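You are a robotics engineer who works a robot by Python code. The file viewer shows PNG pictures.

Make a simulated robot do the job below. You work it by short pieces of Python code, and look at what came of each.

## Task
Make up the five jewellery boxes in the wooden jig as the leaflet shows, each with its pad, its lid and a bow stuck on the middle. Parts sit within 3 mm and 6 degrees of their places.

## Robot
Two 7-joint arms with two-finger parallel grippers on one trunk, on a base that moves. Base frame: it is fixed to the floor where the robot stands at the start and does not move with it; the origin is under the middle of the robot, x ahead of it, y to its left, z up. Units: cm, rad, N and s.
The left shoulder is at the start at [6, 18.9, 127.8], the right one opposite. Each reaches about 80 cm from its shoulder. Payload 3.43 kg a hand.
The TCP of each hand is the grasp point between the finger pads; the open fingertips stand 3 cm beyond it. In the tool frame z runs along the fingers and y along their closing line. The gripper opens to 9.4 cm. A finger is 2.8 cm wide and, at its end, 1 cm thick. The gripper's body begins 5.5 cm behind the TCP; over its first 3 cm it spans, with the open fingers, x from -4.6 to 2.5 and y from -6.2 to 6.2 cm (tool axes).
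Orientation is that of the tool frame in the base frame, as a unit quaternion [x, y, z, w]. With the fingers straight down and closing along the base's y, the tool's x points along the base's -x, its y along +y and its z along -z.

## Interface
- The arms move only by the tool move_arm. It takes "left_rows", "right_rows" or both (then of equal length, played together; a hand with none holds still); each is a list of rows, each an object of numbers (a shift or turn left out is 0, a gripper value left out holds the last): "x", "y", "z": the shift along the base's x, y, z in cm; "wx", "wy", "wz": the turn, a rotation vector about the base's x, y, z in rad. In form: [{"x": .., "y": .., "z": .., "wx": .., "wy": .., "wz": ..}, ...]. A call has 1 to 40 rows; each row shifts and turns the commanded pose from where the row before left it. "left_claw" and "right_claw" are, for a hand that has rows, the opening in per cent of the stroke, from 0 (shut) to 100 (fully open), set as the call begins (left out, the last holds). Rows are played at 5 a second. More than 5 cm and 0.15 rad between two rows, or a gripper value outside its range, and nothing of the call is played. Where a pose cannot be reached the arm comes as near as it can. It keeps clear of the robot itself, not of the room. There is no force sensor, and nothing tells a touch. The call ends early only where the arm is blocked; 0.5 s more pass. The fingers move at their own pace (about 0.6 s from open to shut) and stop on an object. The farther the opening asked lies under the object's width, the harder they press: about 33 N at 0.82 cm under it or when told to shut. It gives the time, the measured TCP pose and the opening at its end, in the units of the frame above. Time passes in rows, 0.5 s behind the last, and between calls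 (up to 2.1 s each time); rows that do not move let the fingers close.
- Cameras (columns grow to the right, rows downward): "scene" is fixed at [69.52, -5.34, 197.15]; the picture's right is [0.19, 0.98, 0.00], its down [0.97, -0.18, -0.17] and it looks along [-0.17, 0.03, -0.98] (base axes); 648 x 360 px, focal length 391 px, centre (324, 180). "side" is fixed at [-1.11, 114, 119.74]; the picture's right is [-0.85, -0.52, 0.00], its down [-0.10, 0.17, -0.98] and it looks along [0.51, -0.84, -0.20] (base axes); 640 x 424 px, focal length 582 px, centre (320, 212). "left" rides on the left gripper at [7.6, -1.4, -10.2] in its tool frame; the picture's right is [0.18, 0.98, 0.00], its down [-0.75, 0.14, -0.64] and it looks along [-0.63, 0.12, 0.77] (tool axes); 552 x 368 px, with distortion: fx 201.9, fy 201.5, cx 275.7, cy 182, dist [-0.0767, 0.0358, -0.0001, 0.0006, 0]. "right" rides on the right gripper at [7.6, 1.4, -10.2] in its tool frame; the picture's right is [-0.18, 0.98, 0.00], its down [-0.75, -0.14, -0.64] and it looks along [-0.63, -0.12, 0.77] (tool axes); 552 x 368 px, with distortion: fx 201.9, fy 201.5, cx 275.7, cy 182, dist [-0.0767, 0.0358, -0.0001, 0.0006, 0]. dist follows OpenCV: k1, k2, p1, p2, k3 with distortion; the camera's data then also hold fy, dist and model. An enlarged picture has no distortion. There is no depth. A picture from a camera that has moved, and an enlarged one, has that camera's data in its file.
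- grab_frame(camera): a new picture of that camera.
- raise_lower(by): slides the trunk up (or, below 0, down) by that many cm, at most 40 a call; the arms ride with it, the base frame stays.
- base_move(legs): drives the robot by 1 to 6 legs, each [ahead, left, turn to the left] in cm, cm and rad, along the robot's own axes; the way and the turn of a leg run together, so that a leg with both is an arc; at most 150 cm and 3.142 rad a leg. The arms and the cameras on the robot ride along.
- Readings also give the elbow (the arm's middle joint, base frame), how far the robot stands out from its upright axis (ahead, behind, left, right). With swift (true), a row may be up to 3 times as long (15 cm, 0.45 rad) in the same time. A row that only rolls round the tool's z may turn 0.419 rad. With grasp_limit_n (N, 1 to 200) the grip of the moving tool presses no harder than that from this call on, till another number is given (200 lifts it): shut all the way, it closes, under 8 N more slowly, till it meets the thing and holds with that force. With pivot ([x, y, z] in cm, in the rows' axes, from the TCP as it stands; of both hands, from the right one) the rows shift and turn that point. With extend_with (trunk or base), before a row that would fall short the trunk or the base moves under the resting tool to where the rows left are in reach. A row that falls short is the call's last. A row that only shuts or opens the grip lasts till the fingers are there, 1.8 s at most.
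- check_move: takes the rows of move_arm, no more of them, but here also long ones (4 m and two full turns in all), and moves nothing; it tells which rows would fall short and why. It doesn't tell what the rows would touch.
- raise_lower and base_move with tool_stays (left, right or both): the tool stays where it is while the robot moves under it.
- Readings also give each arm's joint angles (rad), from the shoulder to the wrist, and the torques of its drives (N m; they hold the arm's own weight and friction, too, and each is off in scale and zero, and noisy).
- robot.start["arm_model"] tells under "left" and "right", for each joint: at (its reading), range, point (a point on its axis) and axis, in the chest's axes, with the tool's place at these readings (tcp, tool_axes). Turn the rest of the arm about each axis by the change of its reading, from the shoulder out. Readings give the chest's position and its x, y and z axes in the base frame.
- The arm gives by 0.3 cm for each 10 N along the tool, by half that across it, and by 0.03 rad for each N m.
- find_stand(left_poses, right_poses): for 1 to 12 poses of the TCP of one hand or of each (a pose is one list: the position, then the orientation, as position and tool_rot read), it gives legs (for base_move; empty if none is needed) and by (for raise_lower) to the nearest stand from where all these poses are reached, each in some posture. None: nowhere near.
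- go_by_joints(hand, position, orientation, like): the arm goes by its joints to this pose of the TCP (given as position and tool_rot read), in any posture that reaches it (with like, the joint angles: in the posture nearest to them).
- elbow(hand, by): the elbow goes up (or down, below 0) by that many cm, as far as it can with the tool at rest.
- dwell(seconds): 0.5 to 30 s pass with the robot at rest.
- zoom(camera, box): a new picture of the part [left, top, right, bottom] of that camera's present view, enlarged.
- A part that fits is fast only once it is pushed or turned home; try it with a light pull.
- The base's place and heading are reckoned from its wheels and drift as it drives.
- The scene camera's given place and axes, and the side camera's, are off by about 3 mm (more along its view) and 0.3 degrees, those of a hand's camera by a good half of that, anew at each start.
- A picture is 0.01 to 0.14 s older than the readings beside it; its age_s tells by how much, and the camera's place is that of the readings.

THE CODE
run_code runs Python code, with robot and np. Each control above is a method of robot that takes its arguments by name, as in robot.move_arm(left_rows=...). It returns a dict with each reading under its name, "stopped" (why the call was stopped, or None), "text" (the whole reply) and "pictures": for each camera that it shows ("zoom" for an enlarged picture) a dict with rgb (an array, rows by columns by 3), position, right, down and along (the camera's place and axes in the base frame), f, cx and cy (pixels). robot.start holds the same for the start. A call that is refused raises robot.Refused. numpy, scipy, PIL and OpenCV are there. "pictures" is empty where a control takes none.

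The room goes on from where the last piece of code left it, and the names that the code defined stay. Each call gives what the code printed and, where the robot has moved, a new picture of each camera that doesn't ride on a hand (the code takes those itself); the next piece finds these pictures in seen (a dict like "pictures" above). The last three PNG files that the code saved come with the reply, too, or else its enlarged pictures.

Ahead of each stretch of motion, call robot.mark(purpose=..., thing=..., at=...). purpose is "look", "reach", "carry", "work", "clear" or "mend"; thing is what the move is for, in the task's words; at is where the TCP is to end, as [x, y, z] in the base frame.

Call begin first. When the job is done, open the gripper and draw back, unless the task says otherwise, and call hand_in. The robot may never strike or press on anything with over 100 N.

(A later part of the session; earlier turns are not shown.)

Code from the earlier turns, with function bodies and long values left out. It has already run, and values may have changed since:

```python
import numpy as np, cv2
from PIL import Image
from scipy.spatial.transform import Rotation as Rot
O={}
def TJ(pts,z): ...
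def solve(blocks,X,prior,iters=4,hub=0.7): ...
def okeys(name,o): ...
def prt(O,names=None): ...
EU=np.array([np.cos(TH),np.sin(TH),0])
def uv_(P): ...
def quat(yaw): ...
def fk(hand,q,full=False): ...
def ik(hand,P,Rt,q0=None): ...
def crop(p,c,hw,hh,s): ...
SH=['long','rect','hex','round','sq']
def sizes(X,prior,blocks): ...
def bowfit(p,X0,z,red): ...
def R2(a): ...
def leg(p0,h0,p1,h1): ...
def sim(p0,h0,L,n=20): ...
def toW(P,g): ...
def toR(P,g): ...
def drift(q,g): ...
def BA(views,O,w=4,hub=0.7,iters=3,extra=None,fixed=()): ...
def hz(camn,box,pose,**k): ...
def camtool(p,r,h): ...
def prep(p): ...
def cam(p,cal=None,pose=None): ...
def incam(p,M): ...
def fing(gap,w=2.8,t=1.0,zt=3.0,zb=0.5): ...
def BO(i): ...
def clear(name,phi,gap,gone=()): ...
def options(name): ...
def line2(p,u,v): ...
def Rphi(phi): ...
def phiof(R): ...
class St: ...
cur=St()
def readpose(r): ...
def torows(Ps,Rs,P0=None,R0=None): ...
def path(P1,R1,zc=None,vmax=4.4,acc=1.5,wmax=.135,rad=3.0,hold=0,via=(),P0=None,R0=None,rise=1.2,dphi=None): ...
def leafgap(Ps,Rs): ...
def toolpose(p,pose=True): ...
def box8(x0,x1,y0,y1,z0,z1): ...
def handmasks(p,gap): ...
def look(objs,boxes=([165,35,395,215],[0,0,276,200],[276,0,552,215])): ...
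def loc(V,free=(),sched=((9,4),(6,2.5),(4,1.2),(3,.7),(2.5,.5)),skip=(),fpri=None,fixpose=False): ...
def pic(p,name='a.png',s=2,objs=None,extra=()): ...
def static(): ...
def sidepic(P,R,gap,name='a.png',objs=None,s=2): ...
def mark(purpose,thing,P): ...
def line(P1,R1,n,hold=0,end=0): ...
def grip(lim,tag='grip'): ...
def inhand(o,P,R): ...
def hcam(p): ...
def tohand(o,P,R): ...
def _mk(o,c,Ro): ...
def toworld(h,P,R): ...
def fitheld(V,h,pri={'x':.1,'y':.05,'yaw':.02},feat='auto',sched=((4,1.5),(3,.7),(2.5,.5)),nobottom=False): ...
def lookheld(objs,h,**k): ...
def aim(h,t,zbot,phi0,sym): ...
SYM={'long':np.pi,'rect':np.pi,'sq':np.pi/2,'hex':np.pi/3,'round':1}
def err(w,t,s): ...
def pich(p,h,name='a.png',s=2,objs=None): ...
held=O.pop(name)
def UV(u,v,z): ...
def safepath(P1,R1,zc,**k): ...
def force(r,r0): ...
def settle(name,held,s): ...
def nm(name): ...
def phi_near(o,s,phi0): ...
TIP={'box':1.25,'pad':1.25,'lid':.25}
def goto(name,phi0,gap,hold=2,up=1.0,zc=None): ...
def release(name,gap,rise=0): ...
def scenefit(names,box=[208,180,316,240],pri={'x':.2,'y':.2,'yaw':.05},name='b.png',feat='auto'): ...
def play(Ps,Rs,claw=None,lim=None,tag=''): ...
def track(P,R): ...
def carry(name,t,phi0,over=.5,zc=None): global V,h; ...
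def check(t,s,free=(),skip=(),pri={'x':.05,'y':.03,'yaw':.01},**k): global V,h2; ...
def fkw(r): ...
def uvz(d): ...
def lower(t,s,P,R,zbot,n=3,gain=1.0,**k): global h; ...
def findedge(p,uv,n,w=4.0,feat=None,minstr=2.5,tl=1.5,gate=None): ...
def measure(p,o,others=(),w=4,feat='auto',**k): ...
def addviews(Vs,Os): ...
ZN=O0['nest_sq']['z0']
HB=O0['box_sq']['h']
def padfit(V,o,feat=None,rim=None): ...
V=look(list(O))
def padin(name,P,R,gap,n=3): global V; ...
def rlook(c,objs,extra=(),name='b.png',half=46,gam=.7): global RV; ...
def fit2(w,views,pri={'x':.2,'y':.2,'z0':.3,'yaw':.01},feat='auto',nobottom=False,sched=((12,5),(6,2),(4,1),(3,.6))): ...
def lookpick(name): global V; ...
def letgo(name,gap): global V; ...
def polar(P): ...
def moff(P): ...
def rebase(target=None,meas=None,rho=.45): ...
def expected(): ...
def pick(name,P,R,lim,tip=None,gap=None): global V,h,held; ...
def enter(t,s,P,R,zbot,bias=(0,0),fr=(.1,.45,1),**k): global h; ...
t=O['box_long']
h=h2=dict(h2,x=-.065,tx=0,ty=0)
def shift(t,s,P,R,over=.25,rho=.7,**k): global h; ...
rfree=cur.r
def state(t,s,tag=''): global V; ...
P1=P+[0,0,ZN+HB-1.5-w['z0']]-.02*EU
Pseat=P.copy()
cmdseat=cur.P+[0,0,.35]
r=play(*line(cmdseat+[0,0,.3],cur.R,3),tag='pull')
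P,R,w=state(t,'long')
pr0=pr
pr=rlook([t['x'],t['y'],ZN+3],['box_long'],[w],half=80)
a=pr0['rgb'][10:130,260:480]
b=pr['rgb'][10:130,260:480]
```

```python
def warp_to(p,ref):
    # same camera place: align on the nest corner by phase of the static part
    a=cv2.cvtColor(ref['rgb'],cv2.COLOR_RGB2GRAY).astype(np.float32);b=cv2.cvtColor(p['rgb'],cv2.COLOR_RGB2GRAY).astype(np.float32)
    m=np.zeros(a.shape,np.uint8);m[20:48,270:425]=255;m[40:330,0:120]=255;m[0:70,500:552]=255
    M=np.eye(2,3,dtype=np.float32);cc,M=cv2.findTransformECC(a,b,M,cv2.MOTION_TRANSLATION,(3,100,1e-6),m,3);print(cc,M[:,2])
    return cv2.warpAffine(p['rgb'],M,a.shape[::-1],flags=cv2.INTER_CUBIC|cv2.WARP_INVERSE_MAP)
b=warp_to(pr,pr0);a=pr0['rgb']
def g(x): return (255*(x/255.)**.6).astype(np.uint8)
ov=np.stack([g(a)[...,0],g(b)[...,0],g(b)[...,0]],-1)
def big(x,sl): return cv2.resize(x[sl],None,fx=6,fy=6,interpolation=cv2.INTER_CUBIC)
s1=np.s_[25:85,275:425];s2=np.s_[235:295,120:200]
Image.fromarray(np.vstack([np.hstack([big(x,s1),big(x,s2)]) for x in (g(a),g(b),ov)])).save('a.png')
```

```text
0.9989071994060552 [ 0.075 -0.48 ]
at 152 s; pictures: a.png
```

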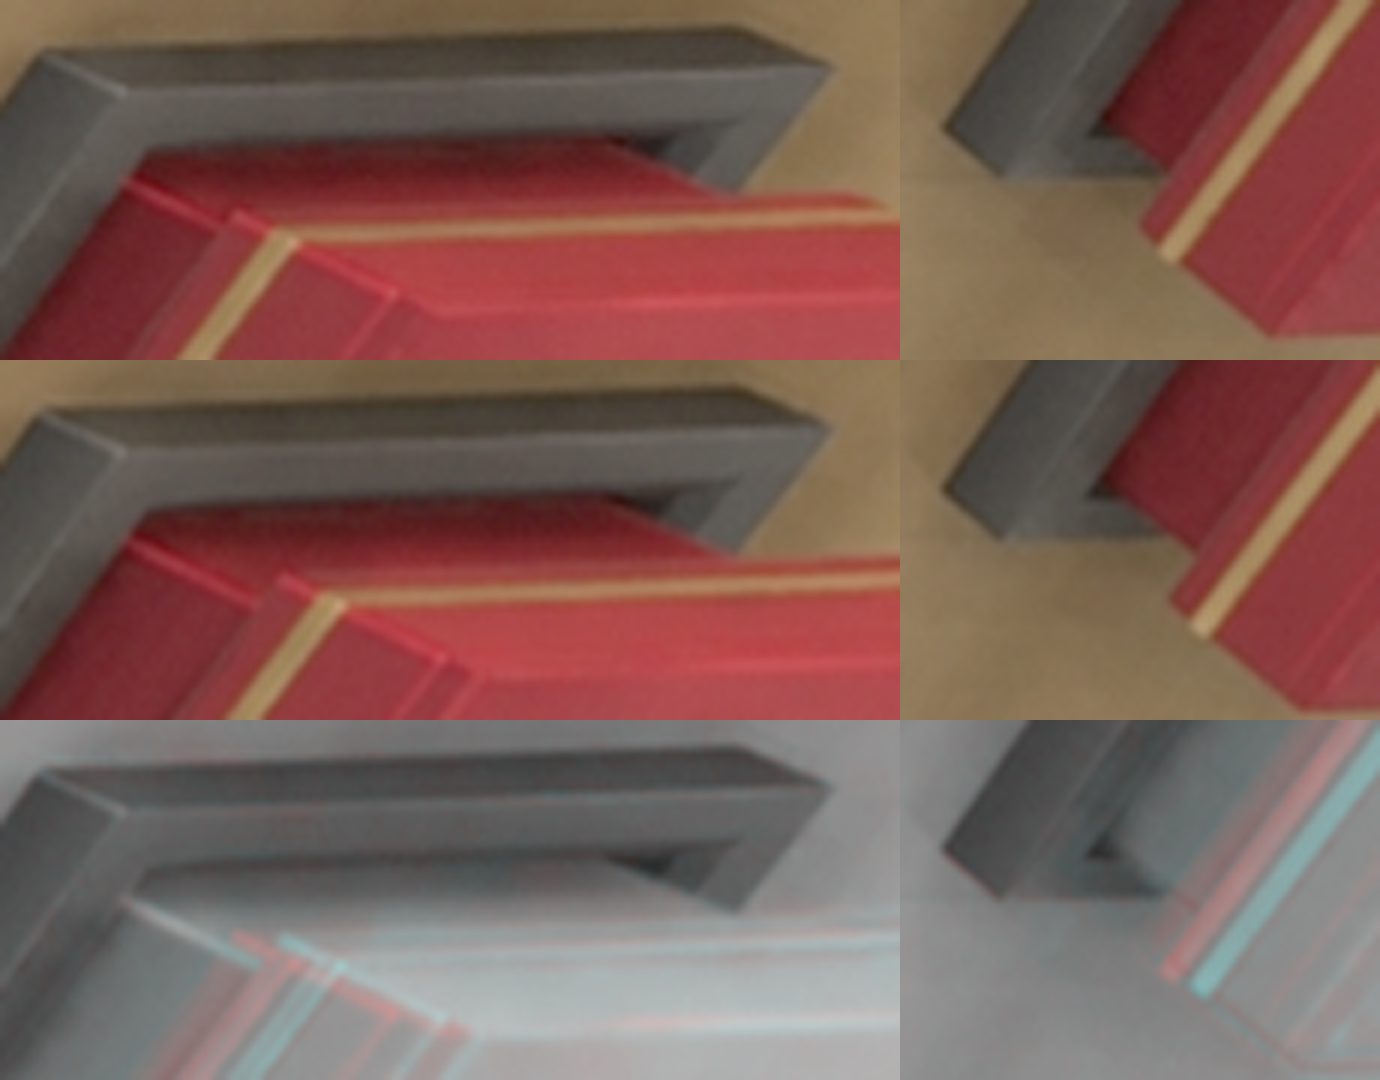

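```python
cur.P,cur.R=P,R
Pc=P+UV(.03,-.04,0);zs=Pseat[2]
mark('work',nm('lid_long'),[Pc[0],Pc[1],zs])
Ps=[np.r_[Pc[:2],z] for z in (zs+.1,zs-.3,zs-.75,zs-1.1,zs-1.1,zs-1.1)]
r=play(Ps,[R]*len(Ps),claw=0,lim=32,tag='press');F=force(r,rfree)
P,R,w=state(t,'long');pr0=rlook([t['x'],t['y'],ZN+3],['box_long'],[w],half=80)
r=play(*line(np.r_[Pc[:2],zs+.3],cur.R,3),tag='pull');F=force(r,rfree)
P,R,w=state(t,'long');pr=rlook([t['x'],t['y'],ZN+3],['box_long'],[w],half=80)
b=warp_to(pr,pr0);a=pr0['rgb'];ov=np.stack([g(a)[...,0],g(b)[...,0],g(b)[...,0]],-1)
Image.fromarray(np.vstack([np.hstack([big(x,s1),big(x,s2)]) for x in (g(a),g(b),ov)])).save('c.png')
```

```text
press t=152.9 rows 6 read-aim [0.05 0.03 1.08] rot [-0.001 -0.001 -0.001] gap 3.86 trunk 120.6  
 dtau [-1.42  9.88  6.77  3.28  0.28 -0.98 -0.01] push u,v,z [ -1.9  -3.3 -22.6]
 loc [-0.06   0.019  0.084  0.001 -0.001 -0.   ] sd [0.015 0.013 0.009] {'nest_long': (52, 0.12), 'nest_hex': (41, 0.21), 'nest_round': (46, 0.16), 'box_hex': (24, 0.3), 'box_round': (44, 0.14)}
 true-cmd u,v,z [0.158 0.044 0.958] [-0.001 -0.001  0.003]
 ERR du 0.039 dv -0.033 yaw -0.10 deg  tilt -0.0012 -0.0003  underside -1.14 over target top
 loc [ 0.005  0.069  0.006  0.     0.001 -0.   ] sd [0.044 0.052 0.054] {'nest_long': (27, 0.09), 'nest_rect': (20, 0.1), 'nest_hex': (9, 0.15), 'nest_round': (19, 0.12), 'box_rect': (17, 0.11), 'box_hex': (8, 0.15), 'box_round': (4, 0.33)}
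pull t=154.0 rows 3 read-aim [-0.07 -0.15  0.15] rot [ 0.     0.001 -0.001] gap 3.86 trunk 120.5  
 dtau [-0.23 -0.03  0.28 -0.17 -0.05 -0.01  0.07] push u,v,z [-0.4 -0.3 -0.3]
 loc [ 0.15  -0.028  0.075  0.001 -0.    -0.   ] sd [0.015 0.013 0.01 ] {'nest_long': (37, 0.06), 'nest_hex': (40, 0.19), 'nest_round': (45, 0.1), 'box_hex': (24, 0.21), 'box_round': (46, 0.1)}
 true-cmd u,v,z [ 0.081  0.003 -0.08 ] [0.001 0.002 0.002]
 ERR du -0.044 dv -0.071 yaw -0.14 deg  tilt 0.0006 0.0022  underside -0.78 over target top
 loc [-0.029  0.091 -0.008  0.     0.001  0.001] sd [0.043 0.052 0.054] {'nest_long': (27, 0.19), 'nest_rect': (19, 0.08), 'nest_hex': (14, 0.21), 'nest_round': (19, 0.12), 'box_rect': (16, 0.2), 'box_hex': (8, 0.14), 'box_round': (3, 0.49)}
0.9956818103810663 [2.068 0.964]
at 154 s; pictures: scene, side, a.png, b.png, c.png
```

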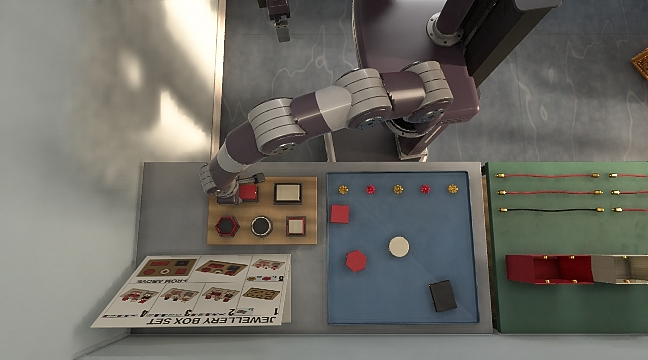

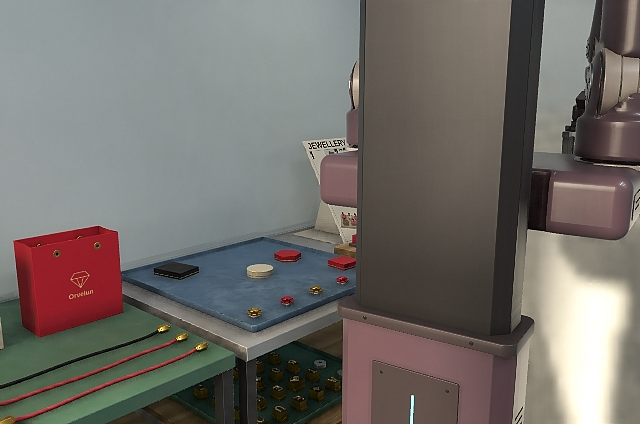

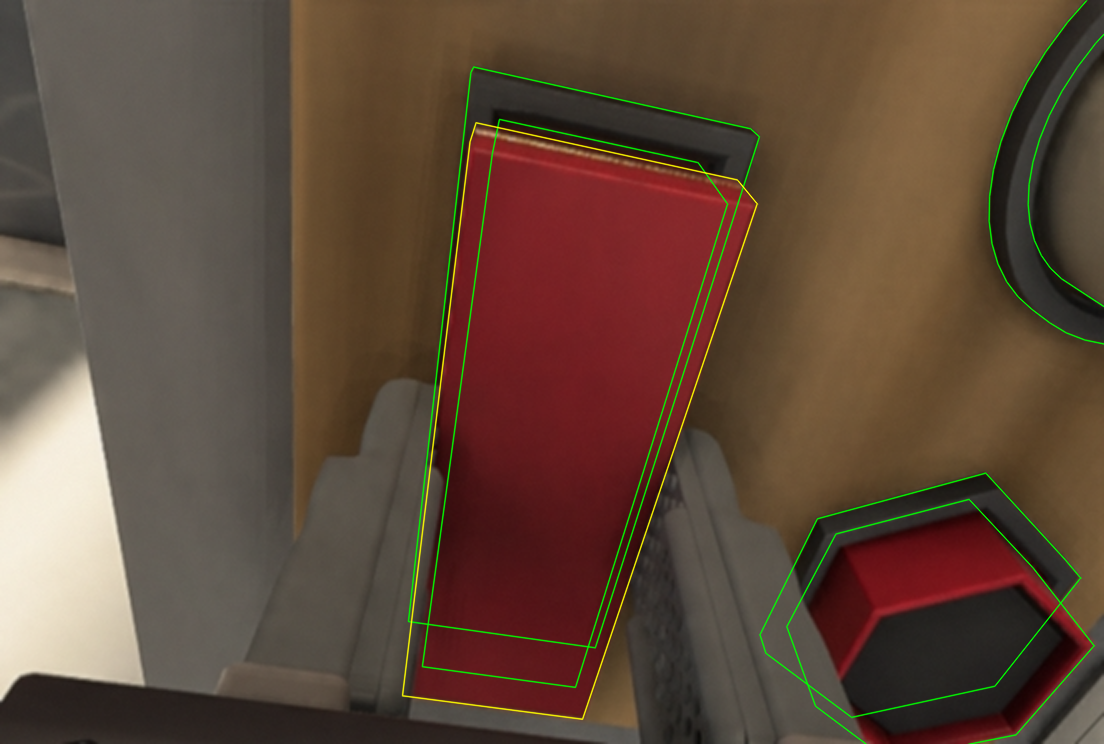

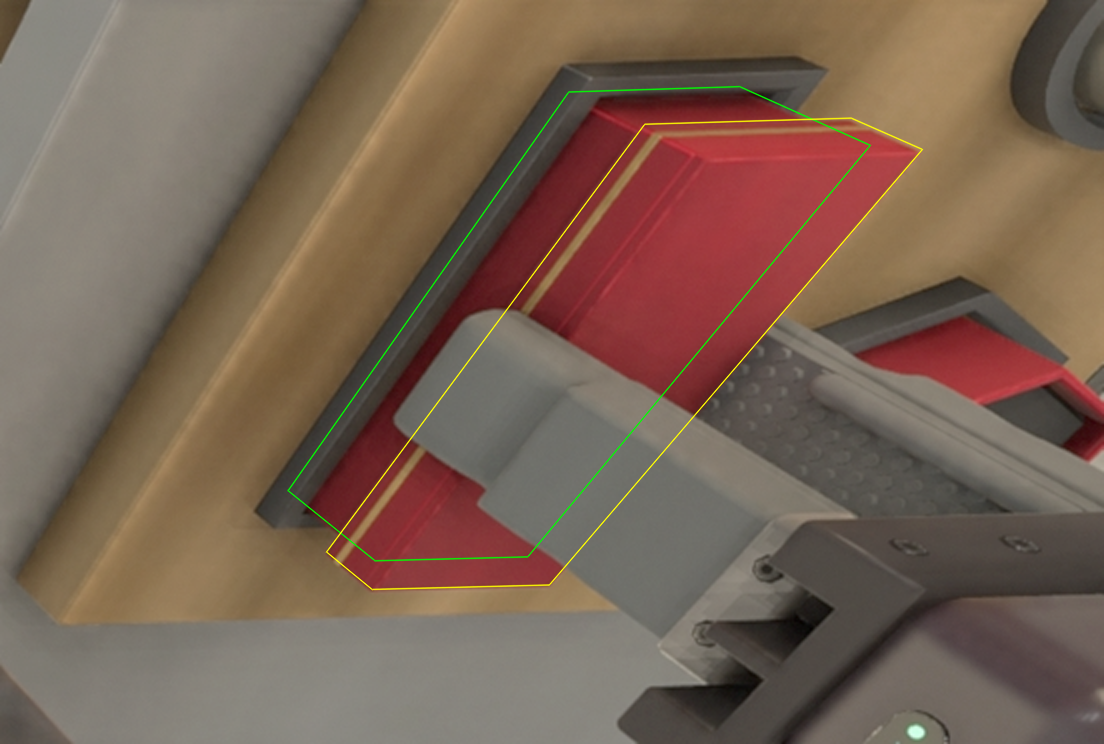

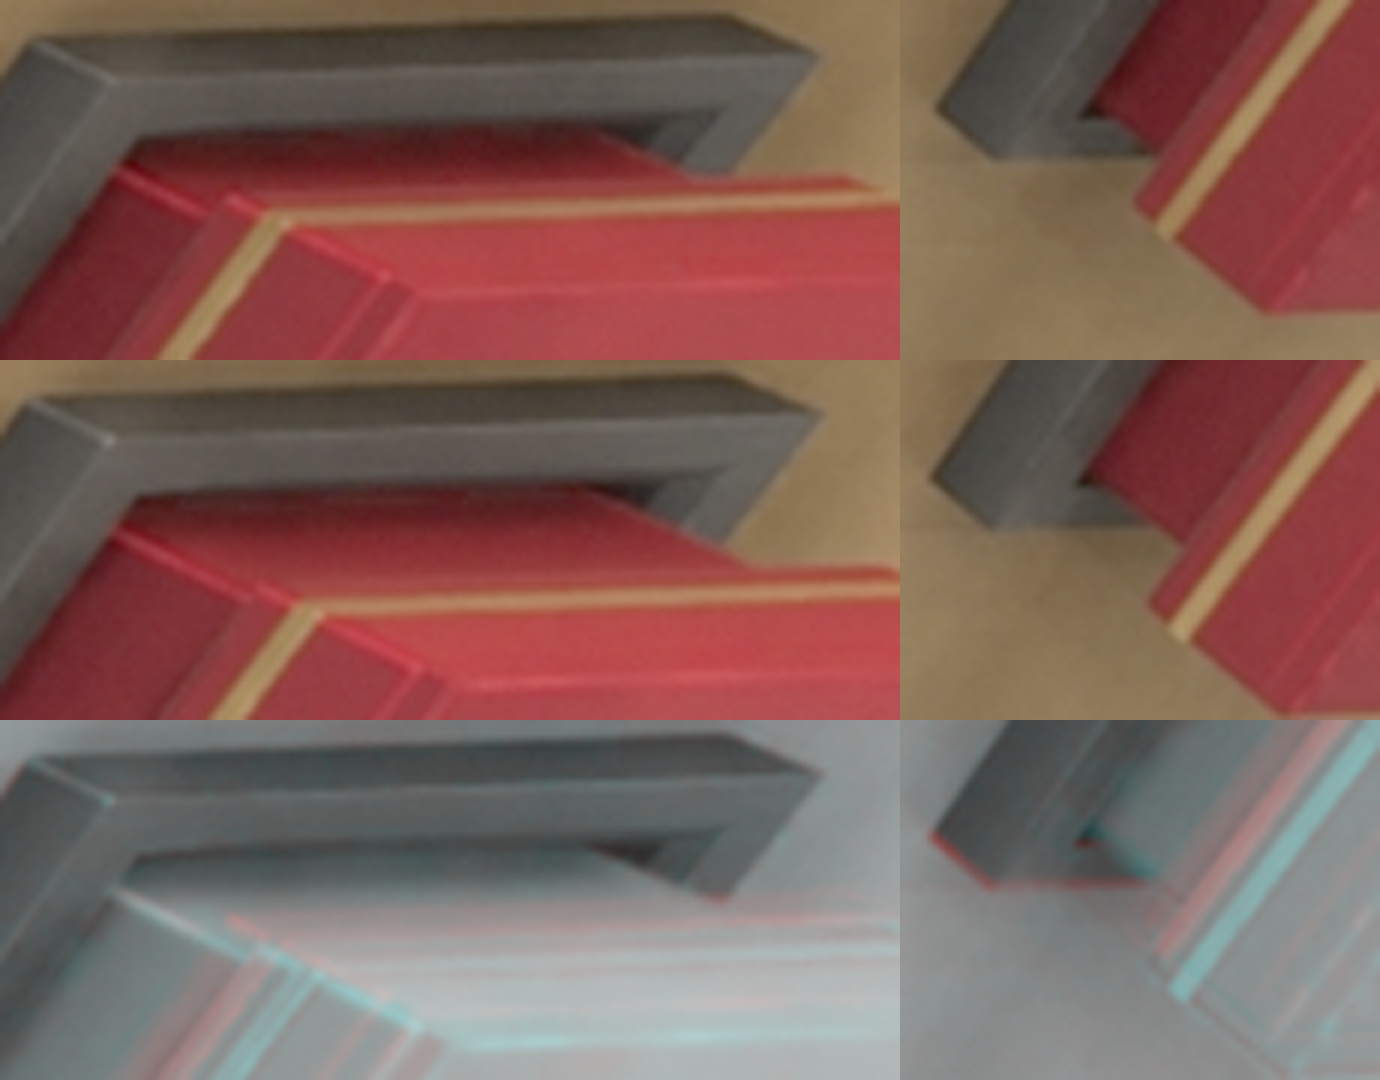

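```python
cur.P,cur.R=P,R
P1=np.r_[(P+UV(.045,.05,0))[:2],zs-.3];mark('carry',nm('lid_long'),np.r_[P1[:2],zs])
r=play(*line(P1,R,3),claw=0,lim=20,tag='press');F=force(r,rfree)
P,R,w=state(t,'long')
ZL=ZN+HB-1.15
def settlelid(name,w):
    O[name]=dict(held,x=w['x'],y=w['y'],yaw=w['yaw'] if held['shape']!='round' else 0,z0=ZL,bg='wood',tx=0,ty=0,nobottom=True)
    O.setdefault('_',None);O.pop('_');BOXES['box_'+name.split('_')[1]]=O.pop('box_'+name.split('_')[1])
BOXES={}
settlelid('lid_long',w)
def leave(name,gap):
    """ease off the press while the fingers open"""
    mark('clear',nm(name),cur.P+[0,0,.4]);return play([cur.P+[0,0,.25],cur.P+[0,0,.4]],[cur.R]*2,claw=gap,tag='open')
print(clear('lid_rect',-77,8.8,[n for n in O if O[n]['bg']=='wood']))
rebase(O['lid_rect'])
def goto(name,phi0,gap,hold=2,up=1.0,zc=None,ease=0):
    o=O[name];t,s=name.split('_');ph=phi_near(o,s,phi0)
    P1=np.array([o['x'],o['y'],o['z0']+o['h']+up+3])
    zc=zc or max(ZN+2.97+1.6+3,cur.P[2]+2.5)
    mark('reach',nm(name),[o['x'],o['y'],o['z0']+TIP[t]+3])
    Ps,Rs=safepath(P1,Rphi(ph),zc,rad=2.0,rise=2.0,hold=hold,P0=cur.P+[0,0,ease])
    c=robot.check_move(left_rows=torows(Ps,Rs))['text']
    if 'every row' not in c: print(c);raise RuntimeError('reach')
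    return play(Ps,Rs,claw=gap,tag='hover '+name)
r=goto('lid_rect',13,6.9,hold=3,up=1.3,ease=.25);P,R=lookpick('lid_rect');track(P,R)
ps=scenefit(['lid_long']+['box_'+s for s in SH[1:]])
```

```text
press t=154.7 rows 3 read-aim [ 0.01 -0.15  0.27] rot [-0.003 -0.002 -0.001] gap 3.87 trunk 120.5  
 dtau [-1.26  3.66  2.6   1.28  0.18 -0.29  0.08] push u,v,z [-2.2 -1.5 -8.2]
 loc [ 0.106  0.01   0.076  0.001 -0.001  0.001] sd [0.015 0.013 0.009] {'nest_long': (51, 0.08), 'nest_hex': (42, 0.18), 'nest_round': (45, 0.16), 'box_hex': (25, 0.25), 'box_round': (44, 0.23)}
 true-cmd u,v,z [ 0.108 -0.047  0.227] [0.    0.001 0.002]
 ERR du 0.030 dv -0.074 yaw -0.12 deg  tilt -0.0006 0.0011  underside -1.15 over target top
[]
 leaflet gap 3.6
hover lid_rect t=160.1 rows 22 read-aim [ 0.08 -0.02 -0.14] rot [-0.004 -0.004 -0.   ] gap 6.88 trunk 120.6  
 loc [ 0.03   0.046  0.018  0.    -0.    -0.   ] sd [0.034 0.032 0.043] {'lid_rect': (149, 0.14)}
 moved {('lid_rect', 'x'): (np.float64(-0.001), 0.027), ('lid_rect', 'y'): (np.float64(0.006), 0.027), ('lid_rect', 'yaw'): (np.float64(-0.001), 0.007)}
 at-aim [-0.015 -0.055 -0.021] [-0.004 -0.003 -0.001]
 true-cmd u,v,z [ 0.07  -0.035 -0.131] [-0.004 -0.003  0.002]
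  lid_long off nest u,v [-0.068 -0.138] yaw -0.01 res 0.03 n 26
  box_rect off nest u,v [-0.039  0.058] yaw -0.07 res 0.06 n 28
  box_hex off nest u,v [-0.026  0.018] yaw -0.45 res 0.05 n 26
  box_round off nest u,v [0.016 0.037] yaw 0.00 res 0.10 n 26
  box_sq off nest u,v [-0.004 -0.018] yaw -0.31 res 0.04 n 28
at 160 s; pictures: scene, side, a.png, b.png
```

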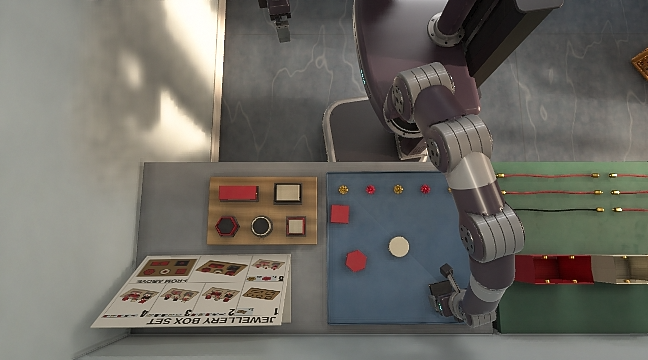

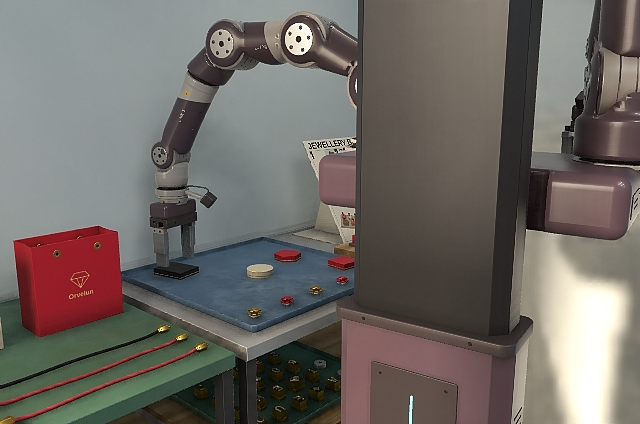

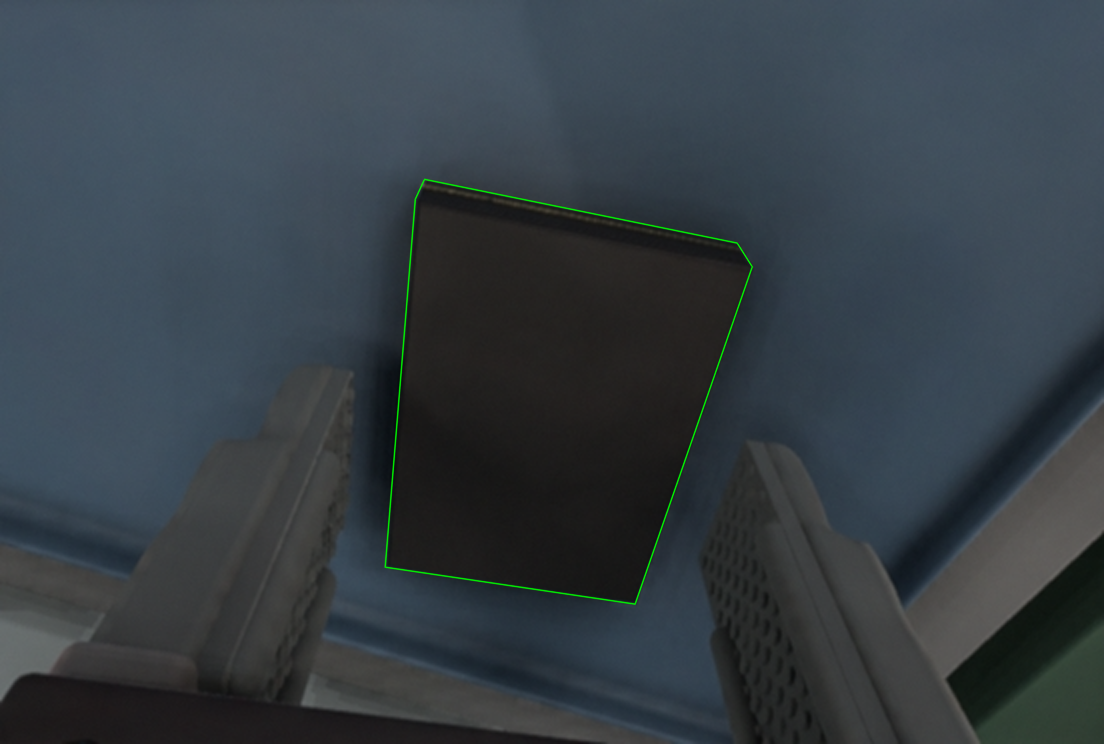

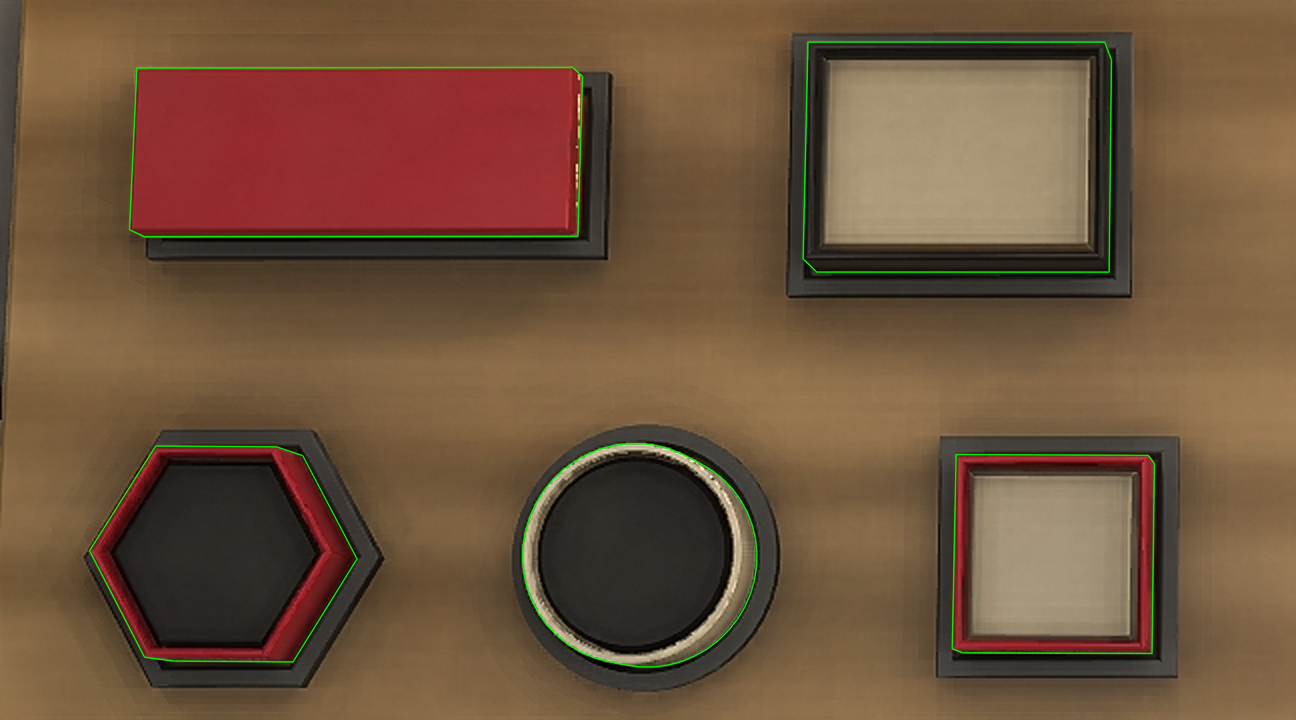

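```python
pick('lid_rect',P,R,20,tip=.25)
ps=sidepic(cur.P,cur.R,cur.r['left_finger_gap'],'b.png',[held])
t=O['box_rect'];rebase(t);P,R=carry('lid_rect',t,-90,over=.45)
```

```text
down t=161.2 rows 3 read-aim [ 0.11 -0.02  0.04] rot [-0.004 -0.002  0.001] gap 6.88 trunk 120.6  
grip t=162.1 rows 1 read-aim [ 0.06 -0.01  0.04] rot [ 0.    -0.    -0.003] gap 5.77 trunk 120.6  
 loc [ 0.051 -0.081  0.01  -0.     0.    -0.   ] sd [0.054 0.047 0.045] {'lid_rect': (102, 0.11)}
 moved {('lid_rect', 'x'): (np.float64(0.057), 0.059), ('lid_rect', 'y'): (np.float64(-0.01), 0.063), ('lid_rect', 'yaw'): (np.float64(-0.002), 0.008)}
 true-cmd u,v,z [ 0.11   0.009 -0.063] [-0.003 -0.002  0.002]
 in hand {'x': 0.013, 'y': -0.009, 'z0': -3.306, 'yaw': -1.572, 'tx': 0.003, 'ty': 0.002} gap 5.77
 leaflet gap 6.9
carry lid_rect t=166.6 rows 18 read-aim [-0.08 -0.   -0.19] rot [ 0.001  0.006 -0.004] gap 5.77 trunk 120.7  
 loc [-0.034  0.126  0.184  0.     0.    -0.   ] sd [0.017 0.017 0.009] {'nest_long': (25, 0.05), 'nest_rect': (40, 0.08), 'nest_sq': (55, 0.11), 'nest_round': (8, 0.14), 'box_sq': (56, 0.41)}
 true-cmd u,v,z [-0.031 -0.123 -0.287] [-0.001  0.006  0.002]
 held moved {'x': (-0.02, 0.006), 'y': (0.005, 0.006), 'yaw': (-0.002, 0.002)} res [(26, 0.06), (15, 0.04), (25, 0.08)]
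 ERR du -0.076 dv -0.036 yaw -0.15 deg  tilt 0.0008 0.0029  underside 0.27 over target top
at 167 s; pictures: scene, side, c.png, b.png, a.png
```

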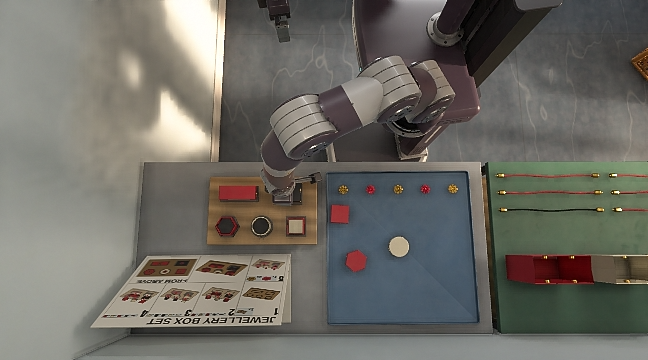

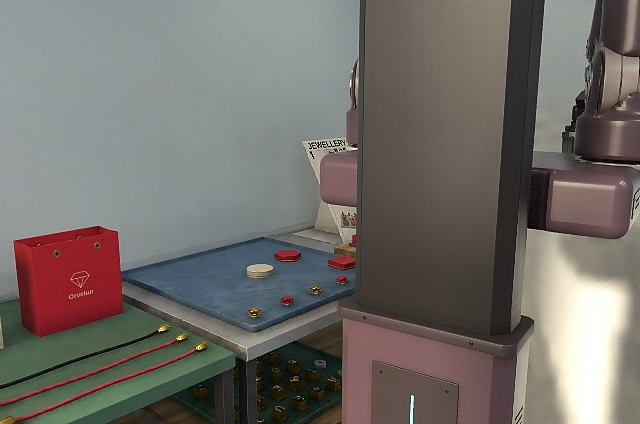

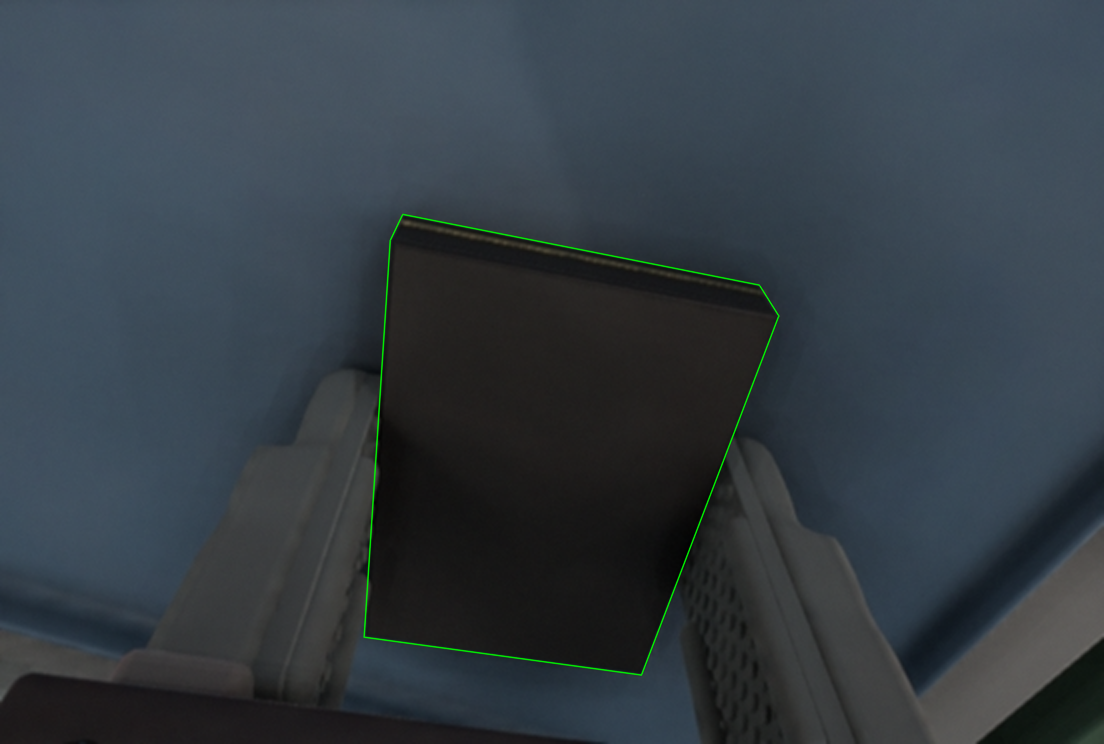

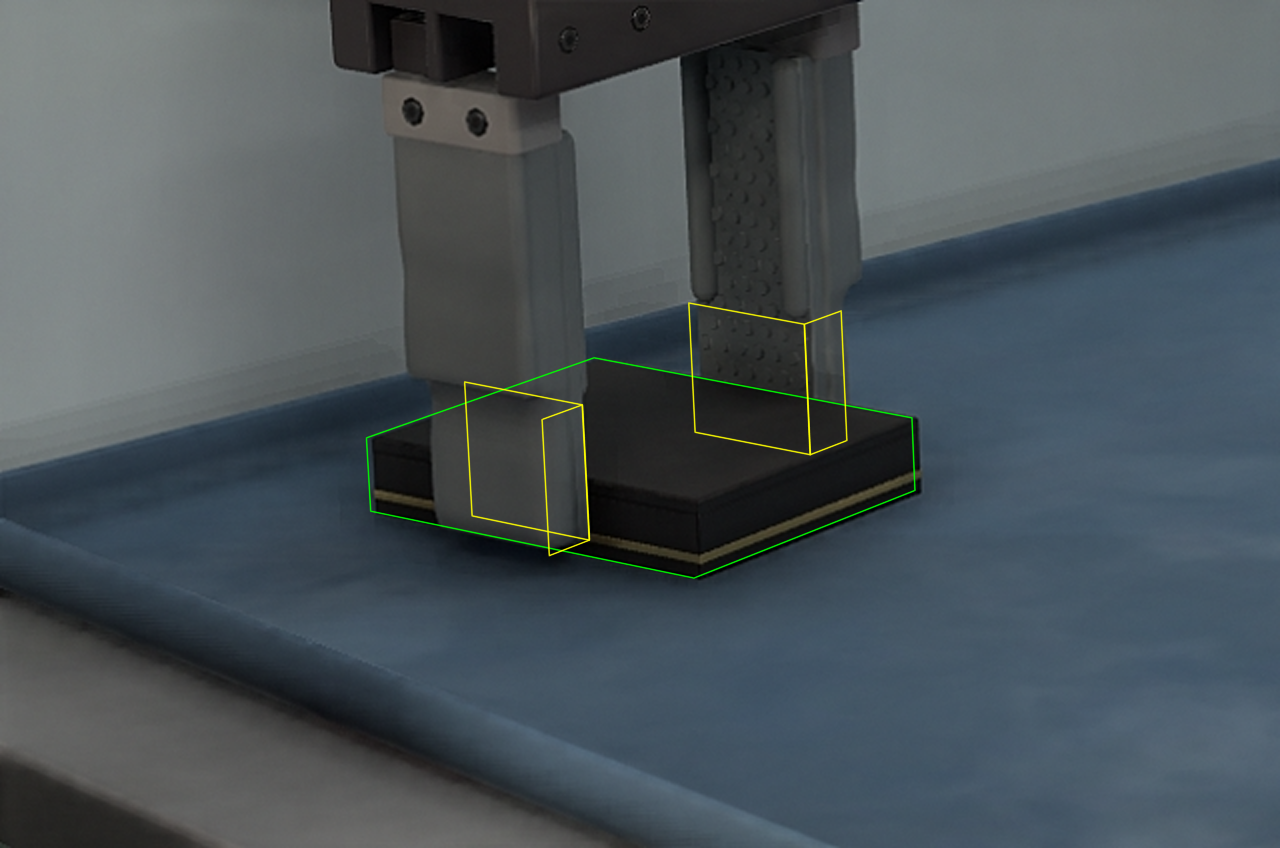

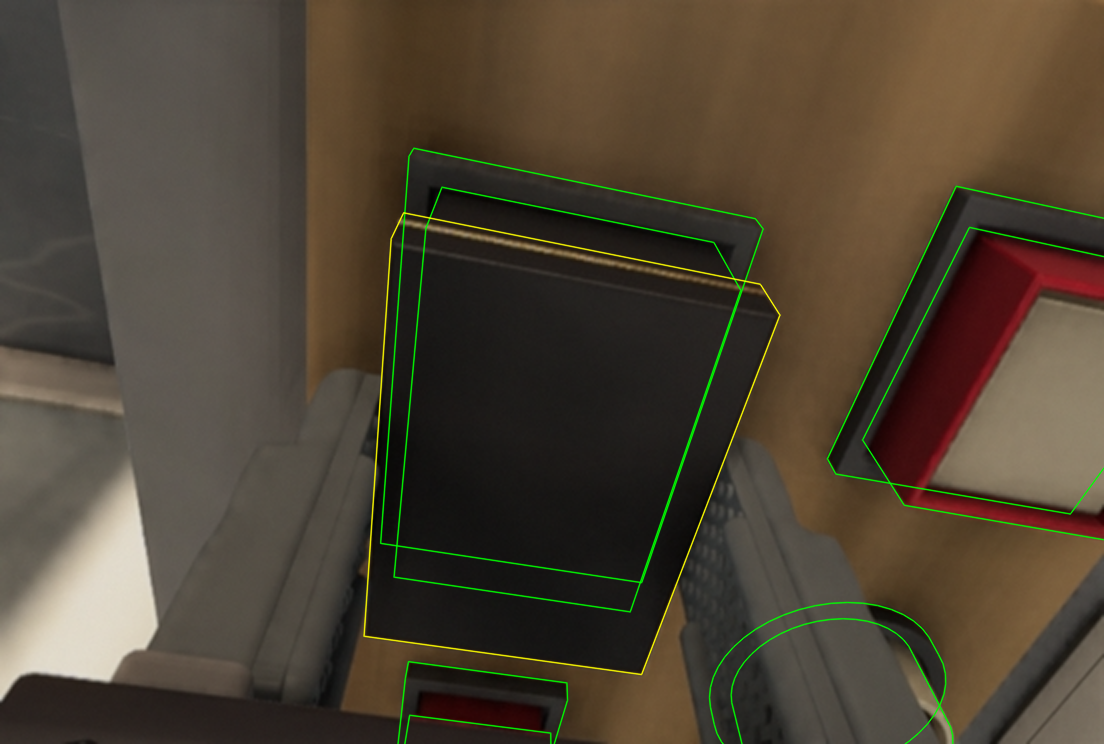

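```python
def lidon(name,t,P,R,bias=(0,0)):
    global h,h2
    s=name.split('_')[1];rfree=cur.r;h=h2
    w=toworld(h,P,R);a=0 if s=='round' else (w['yaw']-t['yaw']+SYM[s]/2)%SYM[s]-SYM[s]/2
    P1=P+[t['x']-w['x'],t['y']-w['y'],ZN+HB-.38-w['z0']]+UV(*bias,0)
    rebase(meas=P,rho=.55);cur.P[2]=P[2];cur.R=R;d=P1-cur.P;R1=Rot.from_euler('z',-a*.6)*R
    r=play([cur.P+d*[1,1,f] for f in (.1,.45,1)],[R1]*3,tag='enter');F=force(r,rfree)
    P,R,w=state(t,s)
    if F[2]<-3.5 or w['z0']>ZN+HB-.22: print('CAUGHT');return P,R,w,False
    cur.P,cur.R=P,R;e=np.array([t['x']-w['x'],t['y']-w['y'],0])
    P1=P+[0,0,ZL-.5-w['z0']]+.4*e;mark('work',nm(name),P1+[0,0,.5])
    r=play(*line(P1,R,3,end=1),tag='press');F=force(r,rfree)
    P,R,w=state(t,s);return P,R,w,abs(w['z0']-ZL)<.13
P,R,w,ok=lidon('lid_rect',t,P,R);print(ok)
```

```text
enter t=167.6 rows 3 read-aim [0.19 0.06 0.07] rot [-0.002  0.003 -0.003] gap 5.77 trunk 120.7  
 dtau [ 0.6   0.05  0.19  0.07  0.04  0.06 -0.05] push u,v,z [ 1.4  1.  -0. ]
 loc [-0.063  0.049  0.059  0.001 -0.     0.001] sd [0.016 0.016 0.009] {'nest_long': (21, 0.07), 'nest_rect': (40, 0.11), 'nest_sq': (55, 0.11), 'box_sq': (55, 0.3)}
 true-cmd u,v,z [ 0.112  0.007 -0.154] [ 0.     0.008 -0.   ]
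 ERR du 0.108 dv 0.107 yaw -0.15 deg  tilt 0.0017 0.0047  underside -0.25 over target top
press t=168.4 rows 4 read-aim [0.06 0.   0.53] rot [-0.    -0.005 -0.001] gap 5.77 trunk 120.8  
 dtau [-0.97  3.46  2.53  0.97  0.18 -0.23 -0.03] push u,v,z [ -2.6  -1.1 -10. ]
 loc [0.032 0.019 0.073 0.    0.    0.   ] sd [0.016 0.016 0.014] {'nest_rect': (39, 0.09), 'nest_sq': (53, 0.15), 'box_sq': (56, 0.31)}
 true-cmd u,v,z [0.083 0.046 0.359] [-0.002  0.005  0.   ]
 ERR du 0.045 dv 0.101 yaw -0.13 deg  tilt 0.0001 0.0017  underside -1.14 over target top
True
at 168 s; pictures: scene, side, a.png
```

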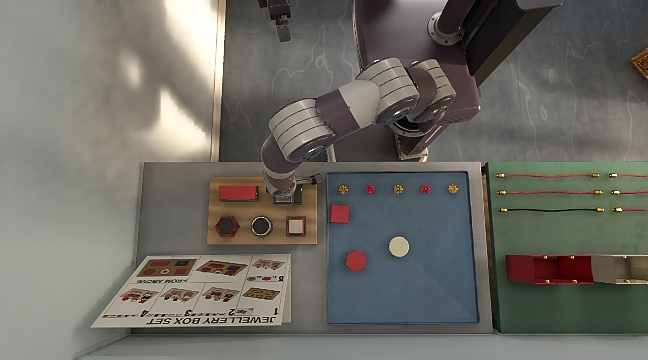

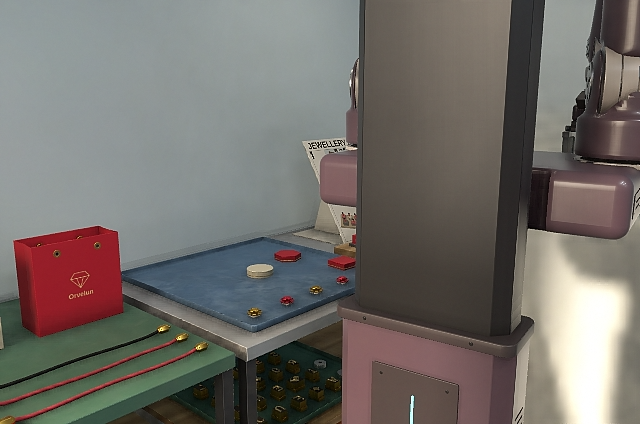

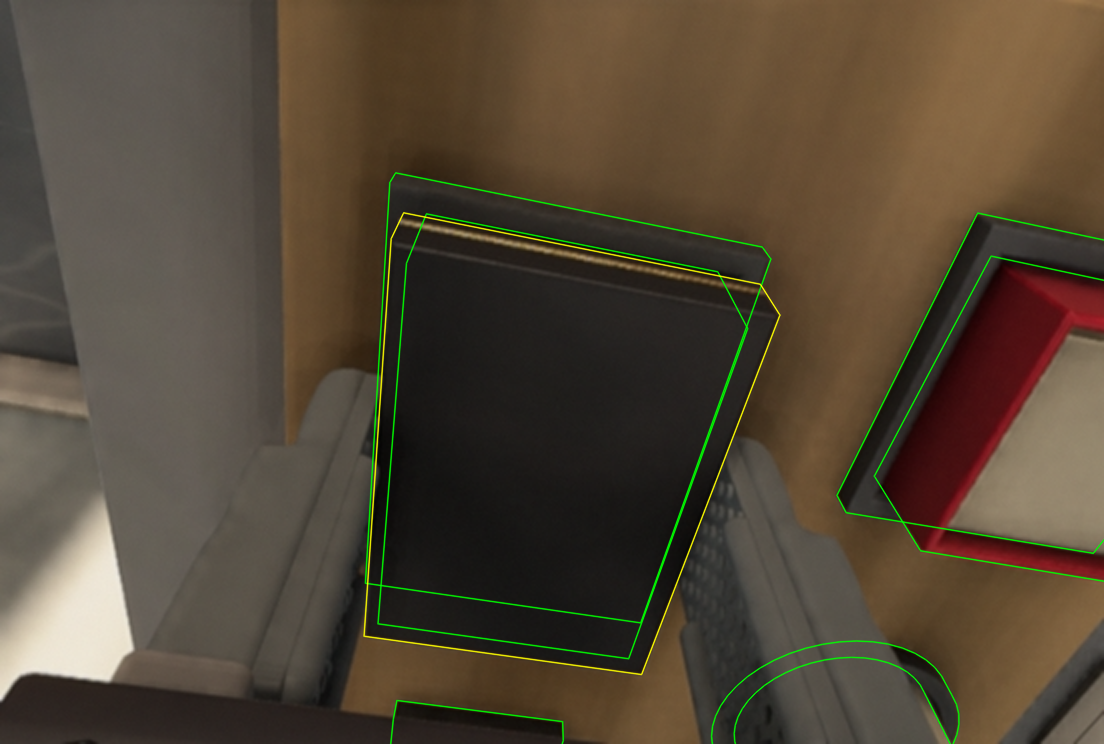

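```python
def report():
    return scenefit([('lid_' if 'lid_'+s in O and O['lid_'+s]['bg']=='wood' else 'box_')+s for s in SH])
settlelid('lid_rect',w);rebase(O['lid_hex'])
r=goto('lid_hex',-71,6.8,hold=3,up=1.3,ease=.45);P,R=lookpick('lid_hex');track(P,R)
ps=report()
assert np.abs(P-cur.P).max()<.4
pick('lid_hex',P,R,20,tip=.25)
t=O['box_hex'];rebase(t);P,R=carry('lid_hex',t,-90,over=.5)
print({k:round(float(h2[k]),3) for k in ('x','y','z0','yaw')})
```

```text
leaflet gap 5.9
hover lid_hex t=171.7 rows 14 read-aim [ 0.22 -0.04 -0.14] rot [-0.     0.003  0.004] gap 6.79 trunk 120.5  
 loc [-0.142  0.073  0.05   0.     0.    -0.   ] sd [0.019 0.019 0.015] {'lid_hex': (158, 0.15), 'lid_sq': (62, 0.33), 'nest_rect': (11, 0.02)}
 moved {('lid_hex', 'x'): (np.float64(-0.074), 0.013), ('lid_hex', 'y'): (np.float64(0.005), 0.015), ('lid_hex', 'yaw'): (np.float64(0.003), 0.004)}
 at-aim [ 0.031 -0.042 -0.055] [0.001 0.002 0.004]
 true-cmd u,v,z [ 0.113 -0.059 -0.165] [-0.     0.003  0.006]
  lid_long off nest u,v [-0.068 -0.138] yaw -0.01 res 0.02 n 26
  lid_rect off nest u,v [-0.001  0.159] yaw -0.18 res 0.06 n 14
  box_hex off nest u,v [-0.026  0.017] yaw -0.46 res 0.05 n 26
  box_round off nest u,v [0.016 0.036] yaw 0.00 res 0.09 n 26
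  box_sq off nest u,v [-0.004 -0.018] yaw -0.31 res 0.05 n 28
down t=172.6 rows 3 read-aim [ 0.14  0.05 -0.08] rot [-0.     0.003  0.002] gap 6.79 trunk 120.5  
grip t=173.6 rows 1 read-aim [ 0.22 -0.09 -0.08] rot [0.001 0.004 0.003] gap 5.46 trunk 120.5  
 loc [-0.113 -0.055  0.021  0.    -0.    -0.001] sd [0.021 0.019 0.014] {'lid_hex': (118, 0.07), 'lid_sq': (64, 0.22)}
 moved {('lid_hex', 'x'): (np.float64(-0.021), 0.016), ('lid_hex', 'y'): (np.float64(-0.053), 0.017), ('lid_hex', 'yaw'): (np.float64(0.001), 0.004)}
 true-cmd u,v,z [ 0.085 -0.058 -0.126] [0.002 0.005 0.006]
 in hand {'x': 0.042, 'y': -0.008, 'z0': -3.258, 'yaw': 1.569, 'tx': 0.003, 'ty': -0.003} gap 5.46
 leaflet gap 3.2
carry lid_hex t=176.9 rows 14 read-aim [0.21 0.02 0.02] rot [ 0.003 -0.     0.001] gap 5.46 trunk 120.6  
 loc [-0.171  0.037 -0.005 -0.001 -0.     0.   ] sd [0.015 0.014 0.01 ] {'nest_long': (24, 0.18), 'nest_hex': (76, 0.13), 'nest_round': (29, 0.12), 'box_hex': (7, 0.21), 'lid_long': (37, 0.11), 'box_round': (9, 0.1)}
 true-cmd u,v,z [ 0.259 -0.042 -0.012] [0.001 0.001 0.005]
 held moved {'x': (-0.023, 0.005), 'y': (-0.002, 0.008), 'yaw': (0.0, 0.005)} res [(25, 0.1), (16, 0.05), (22, 0.08)]
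 ERR du 0.225 dv 0.053 yaw 0.14 deg  tilt -0.0029 -0.0038  underside 0.60 over target top
{'x': 0.019, 'y': -0.01, 'z0': -3.258, 'yaw': 1.569}
at 177 s; pictures: scene, side, b.png, c.png, a.png
```

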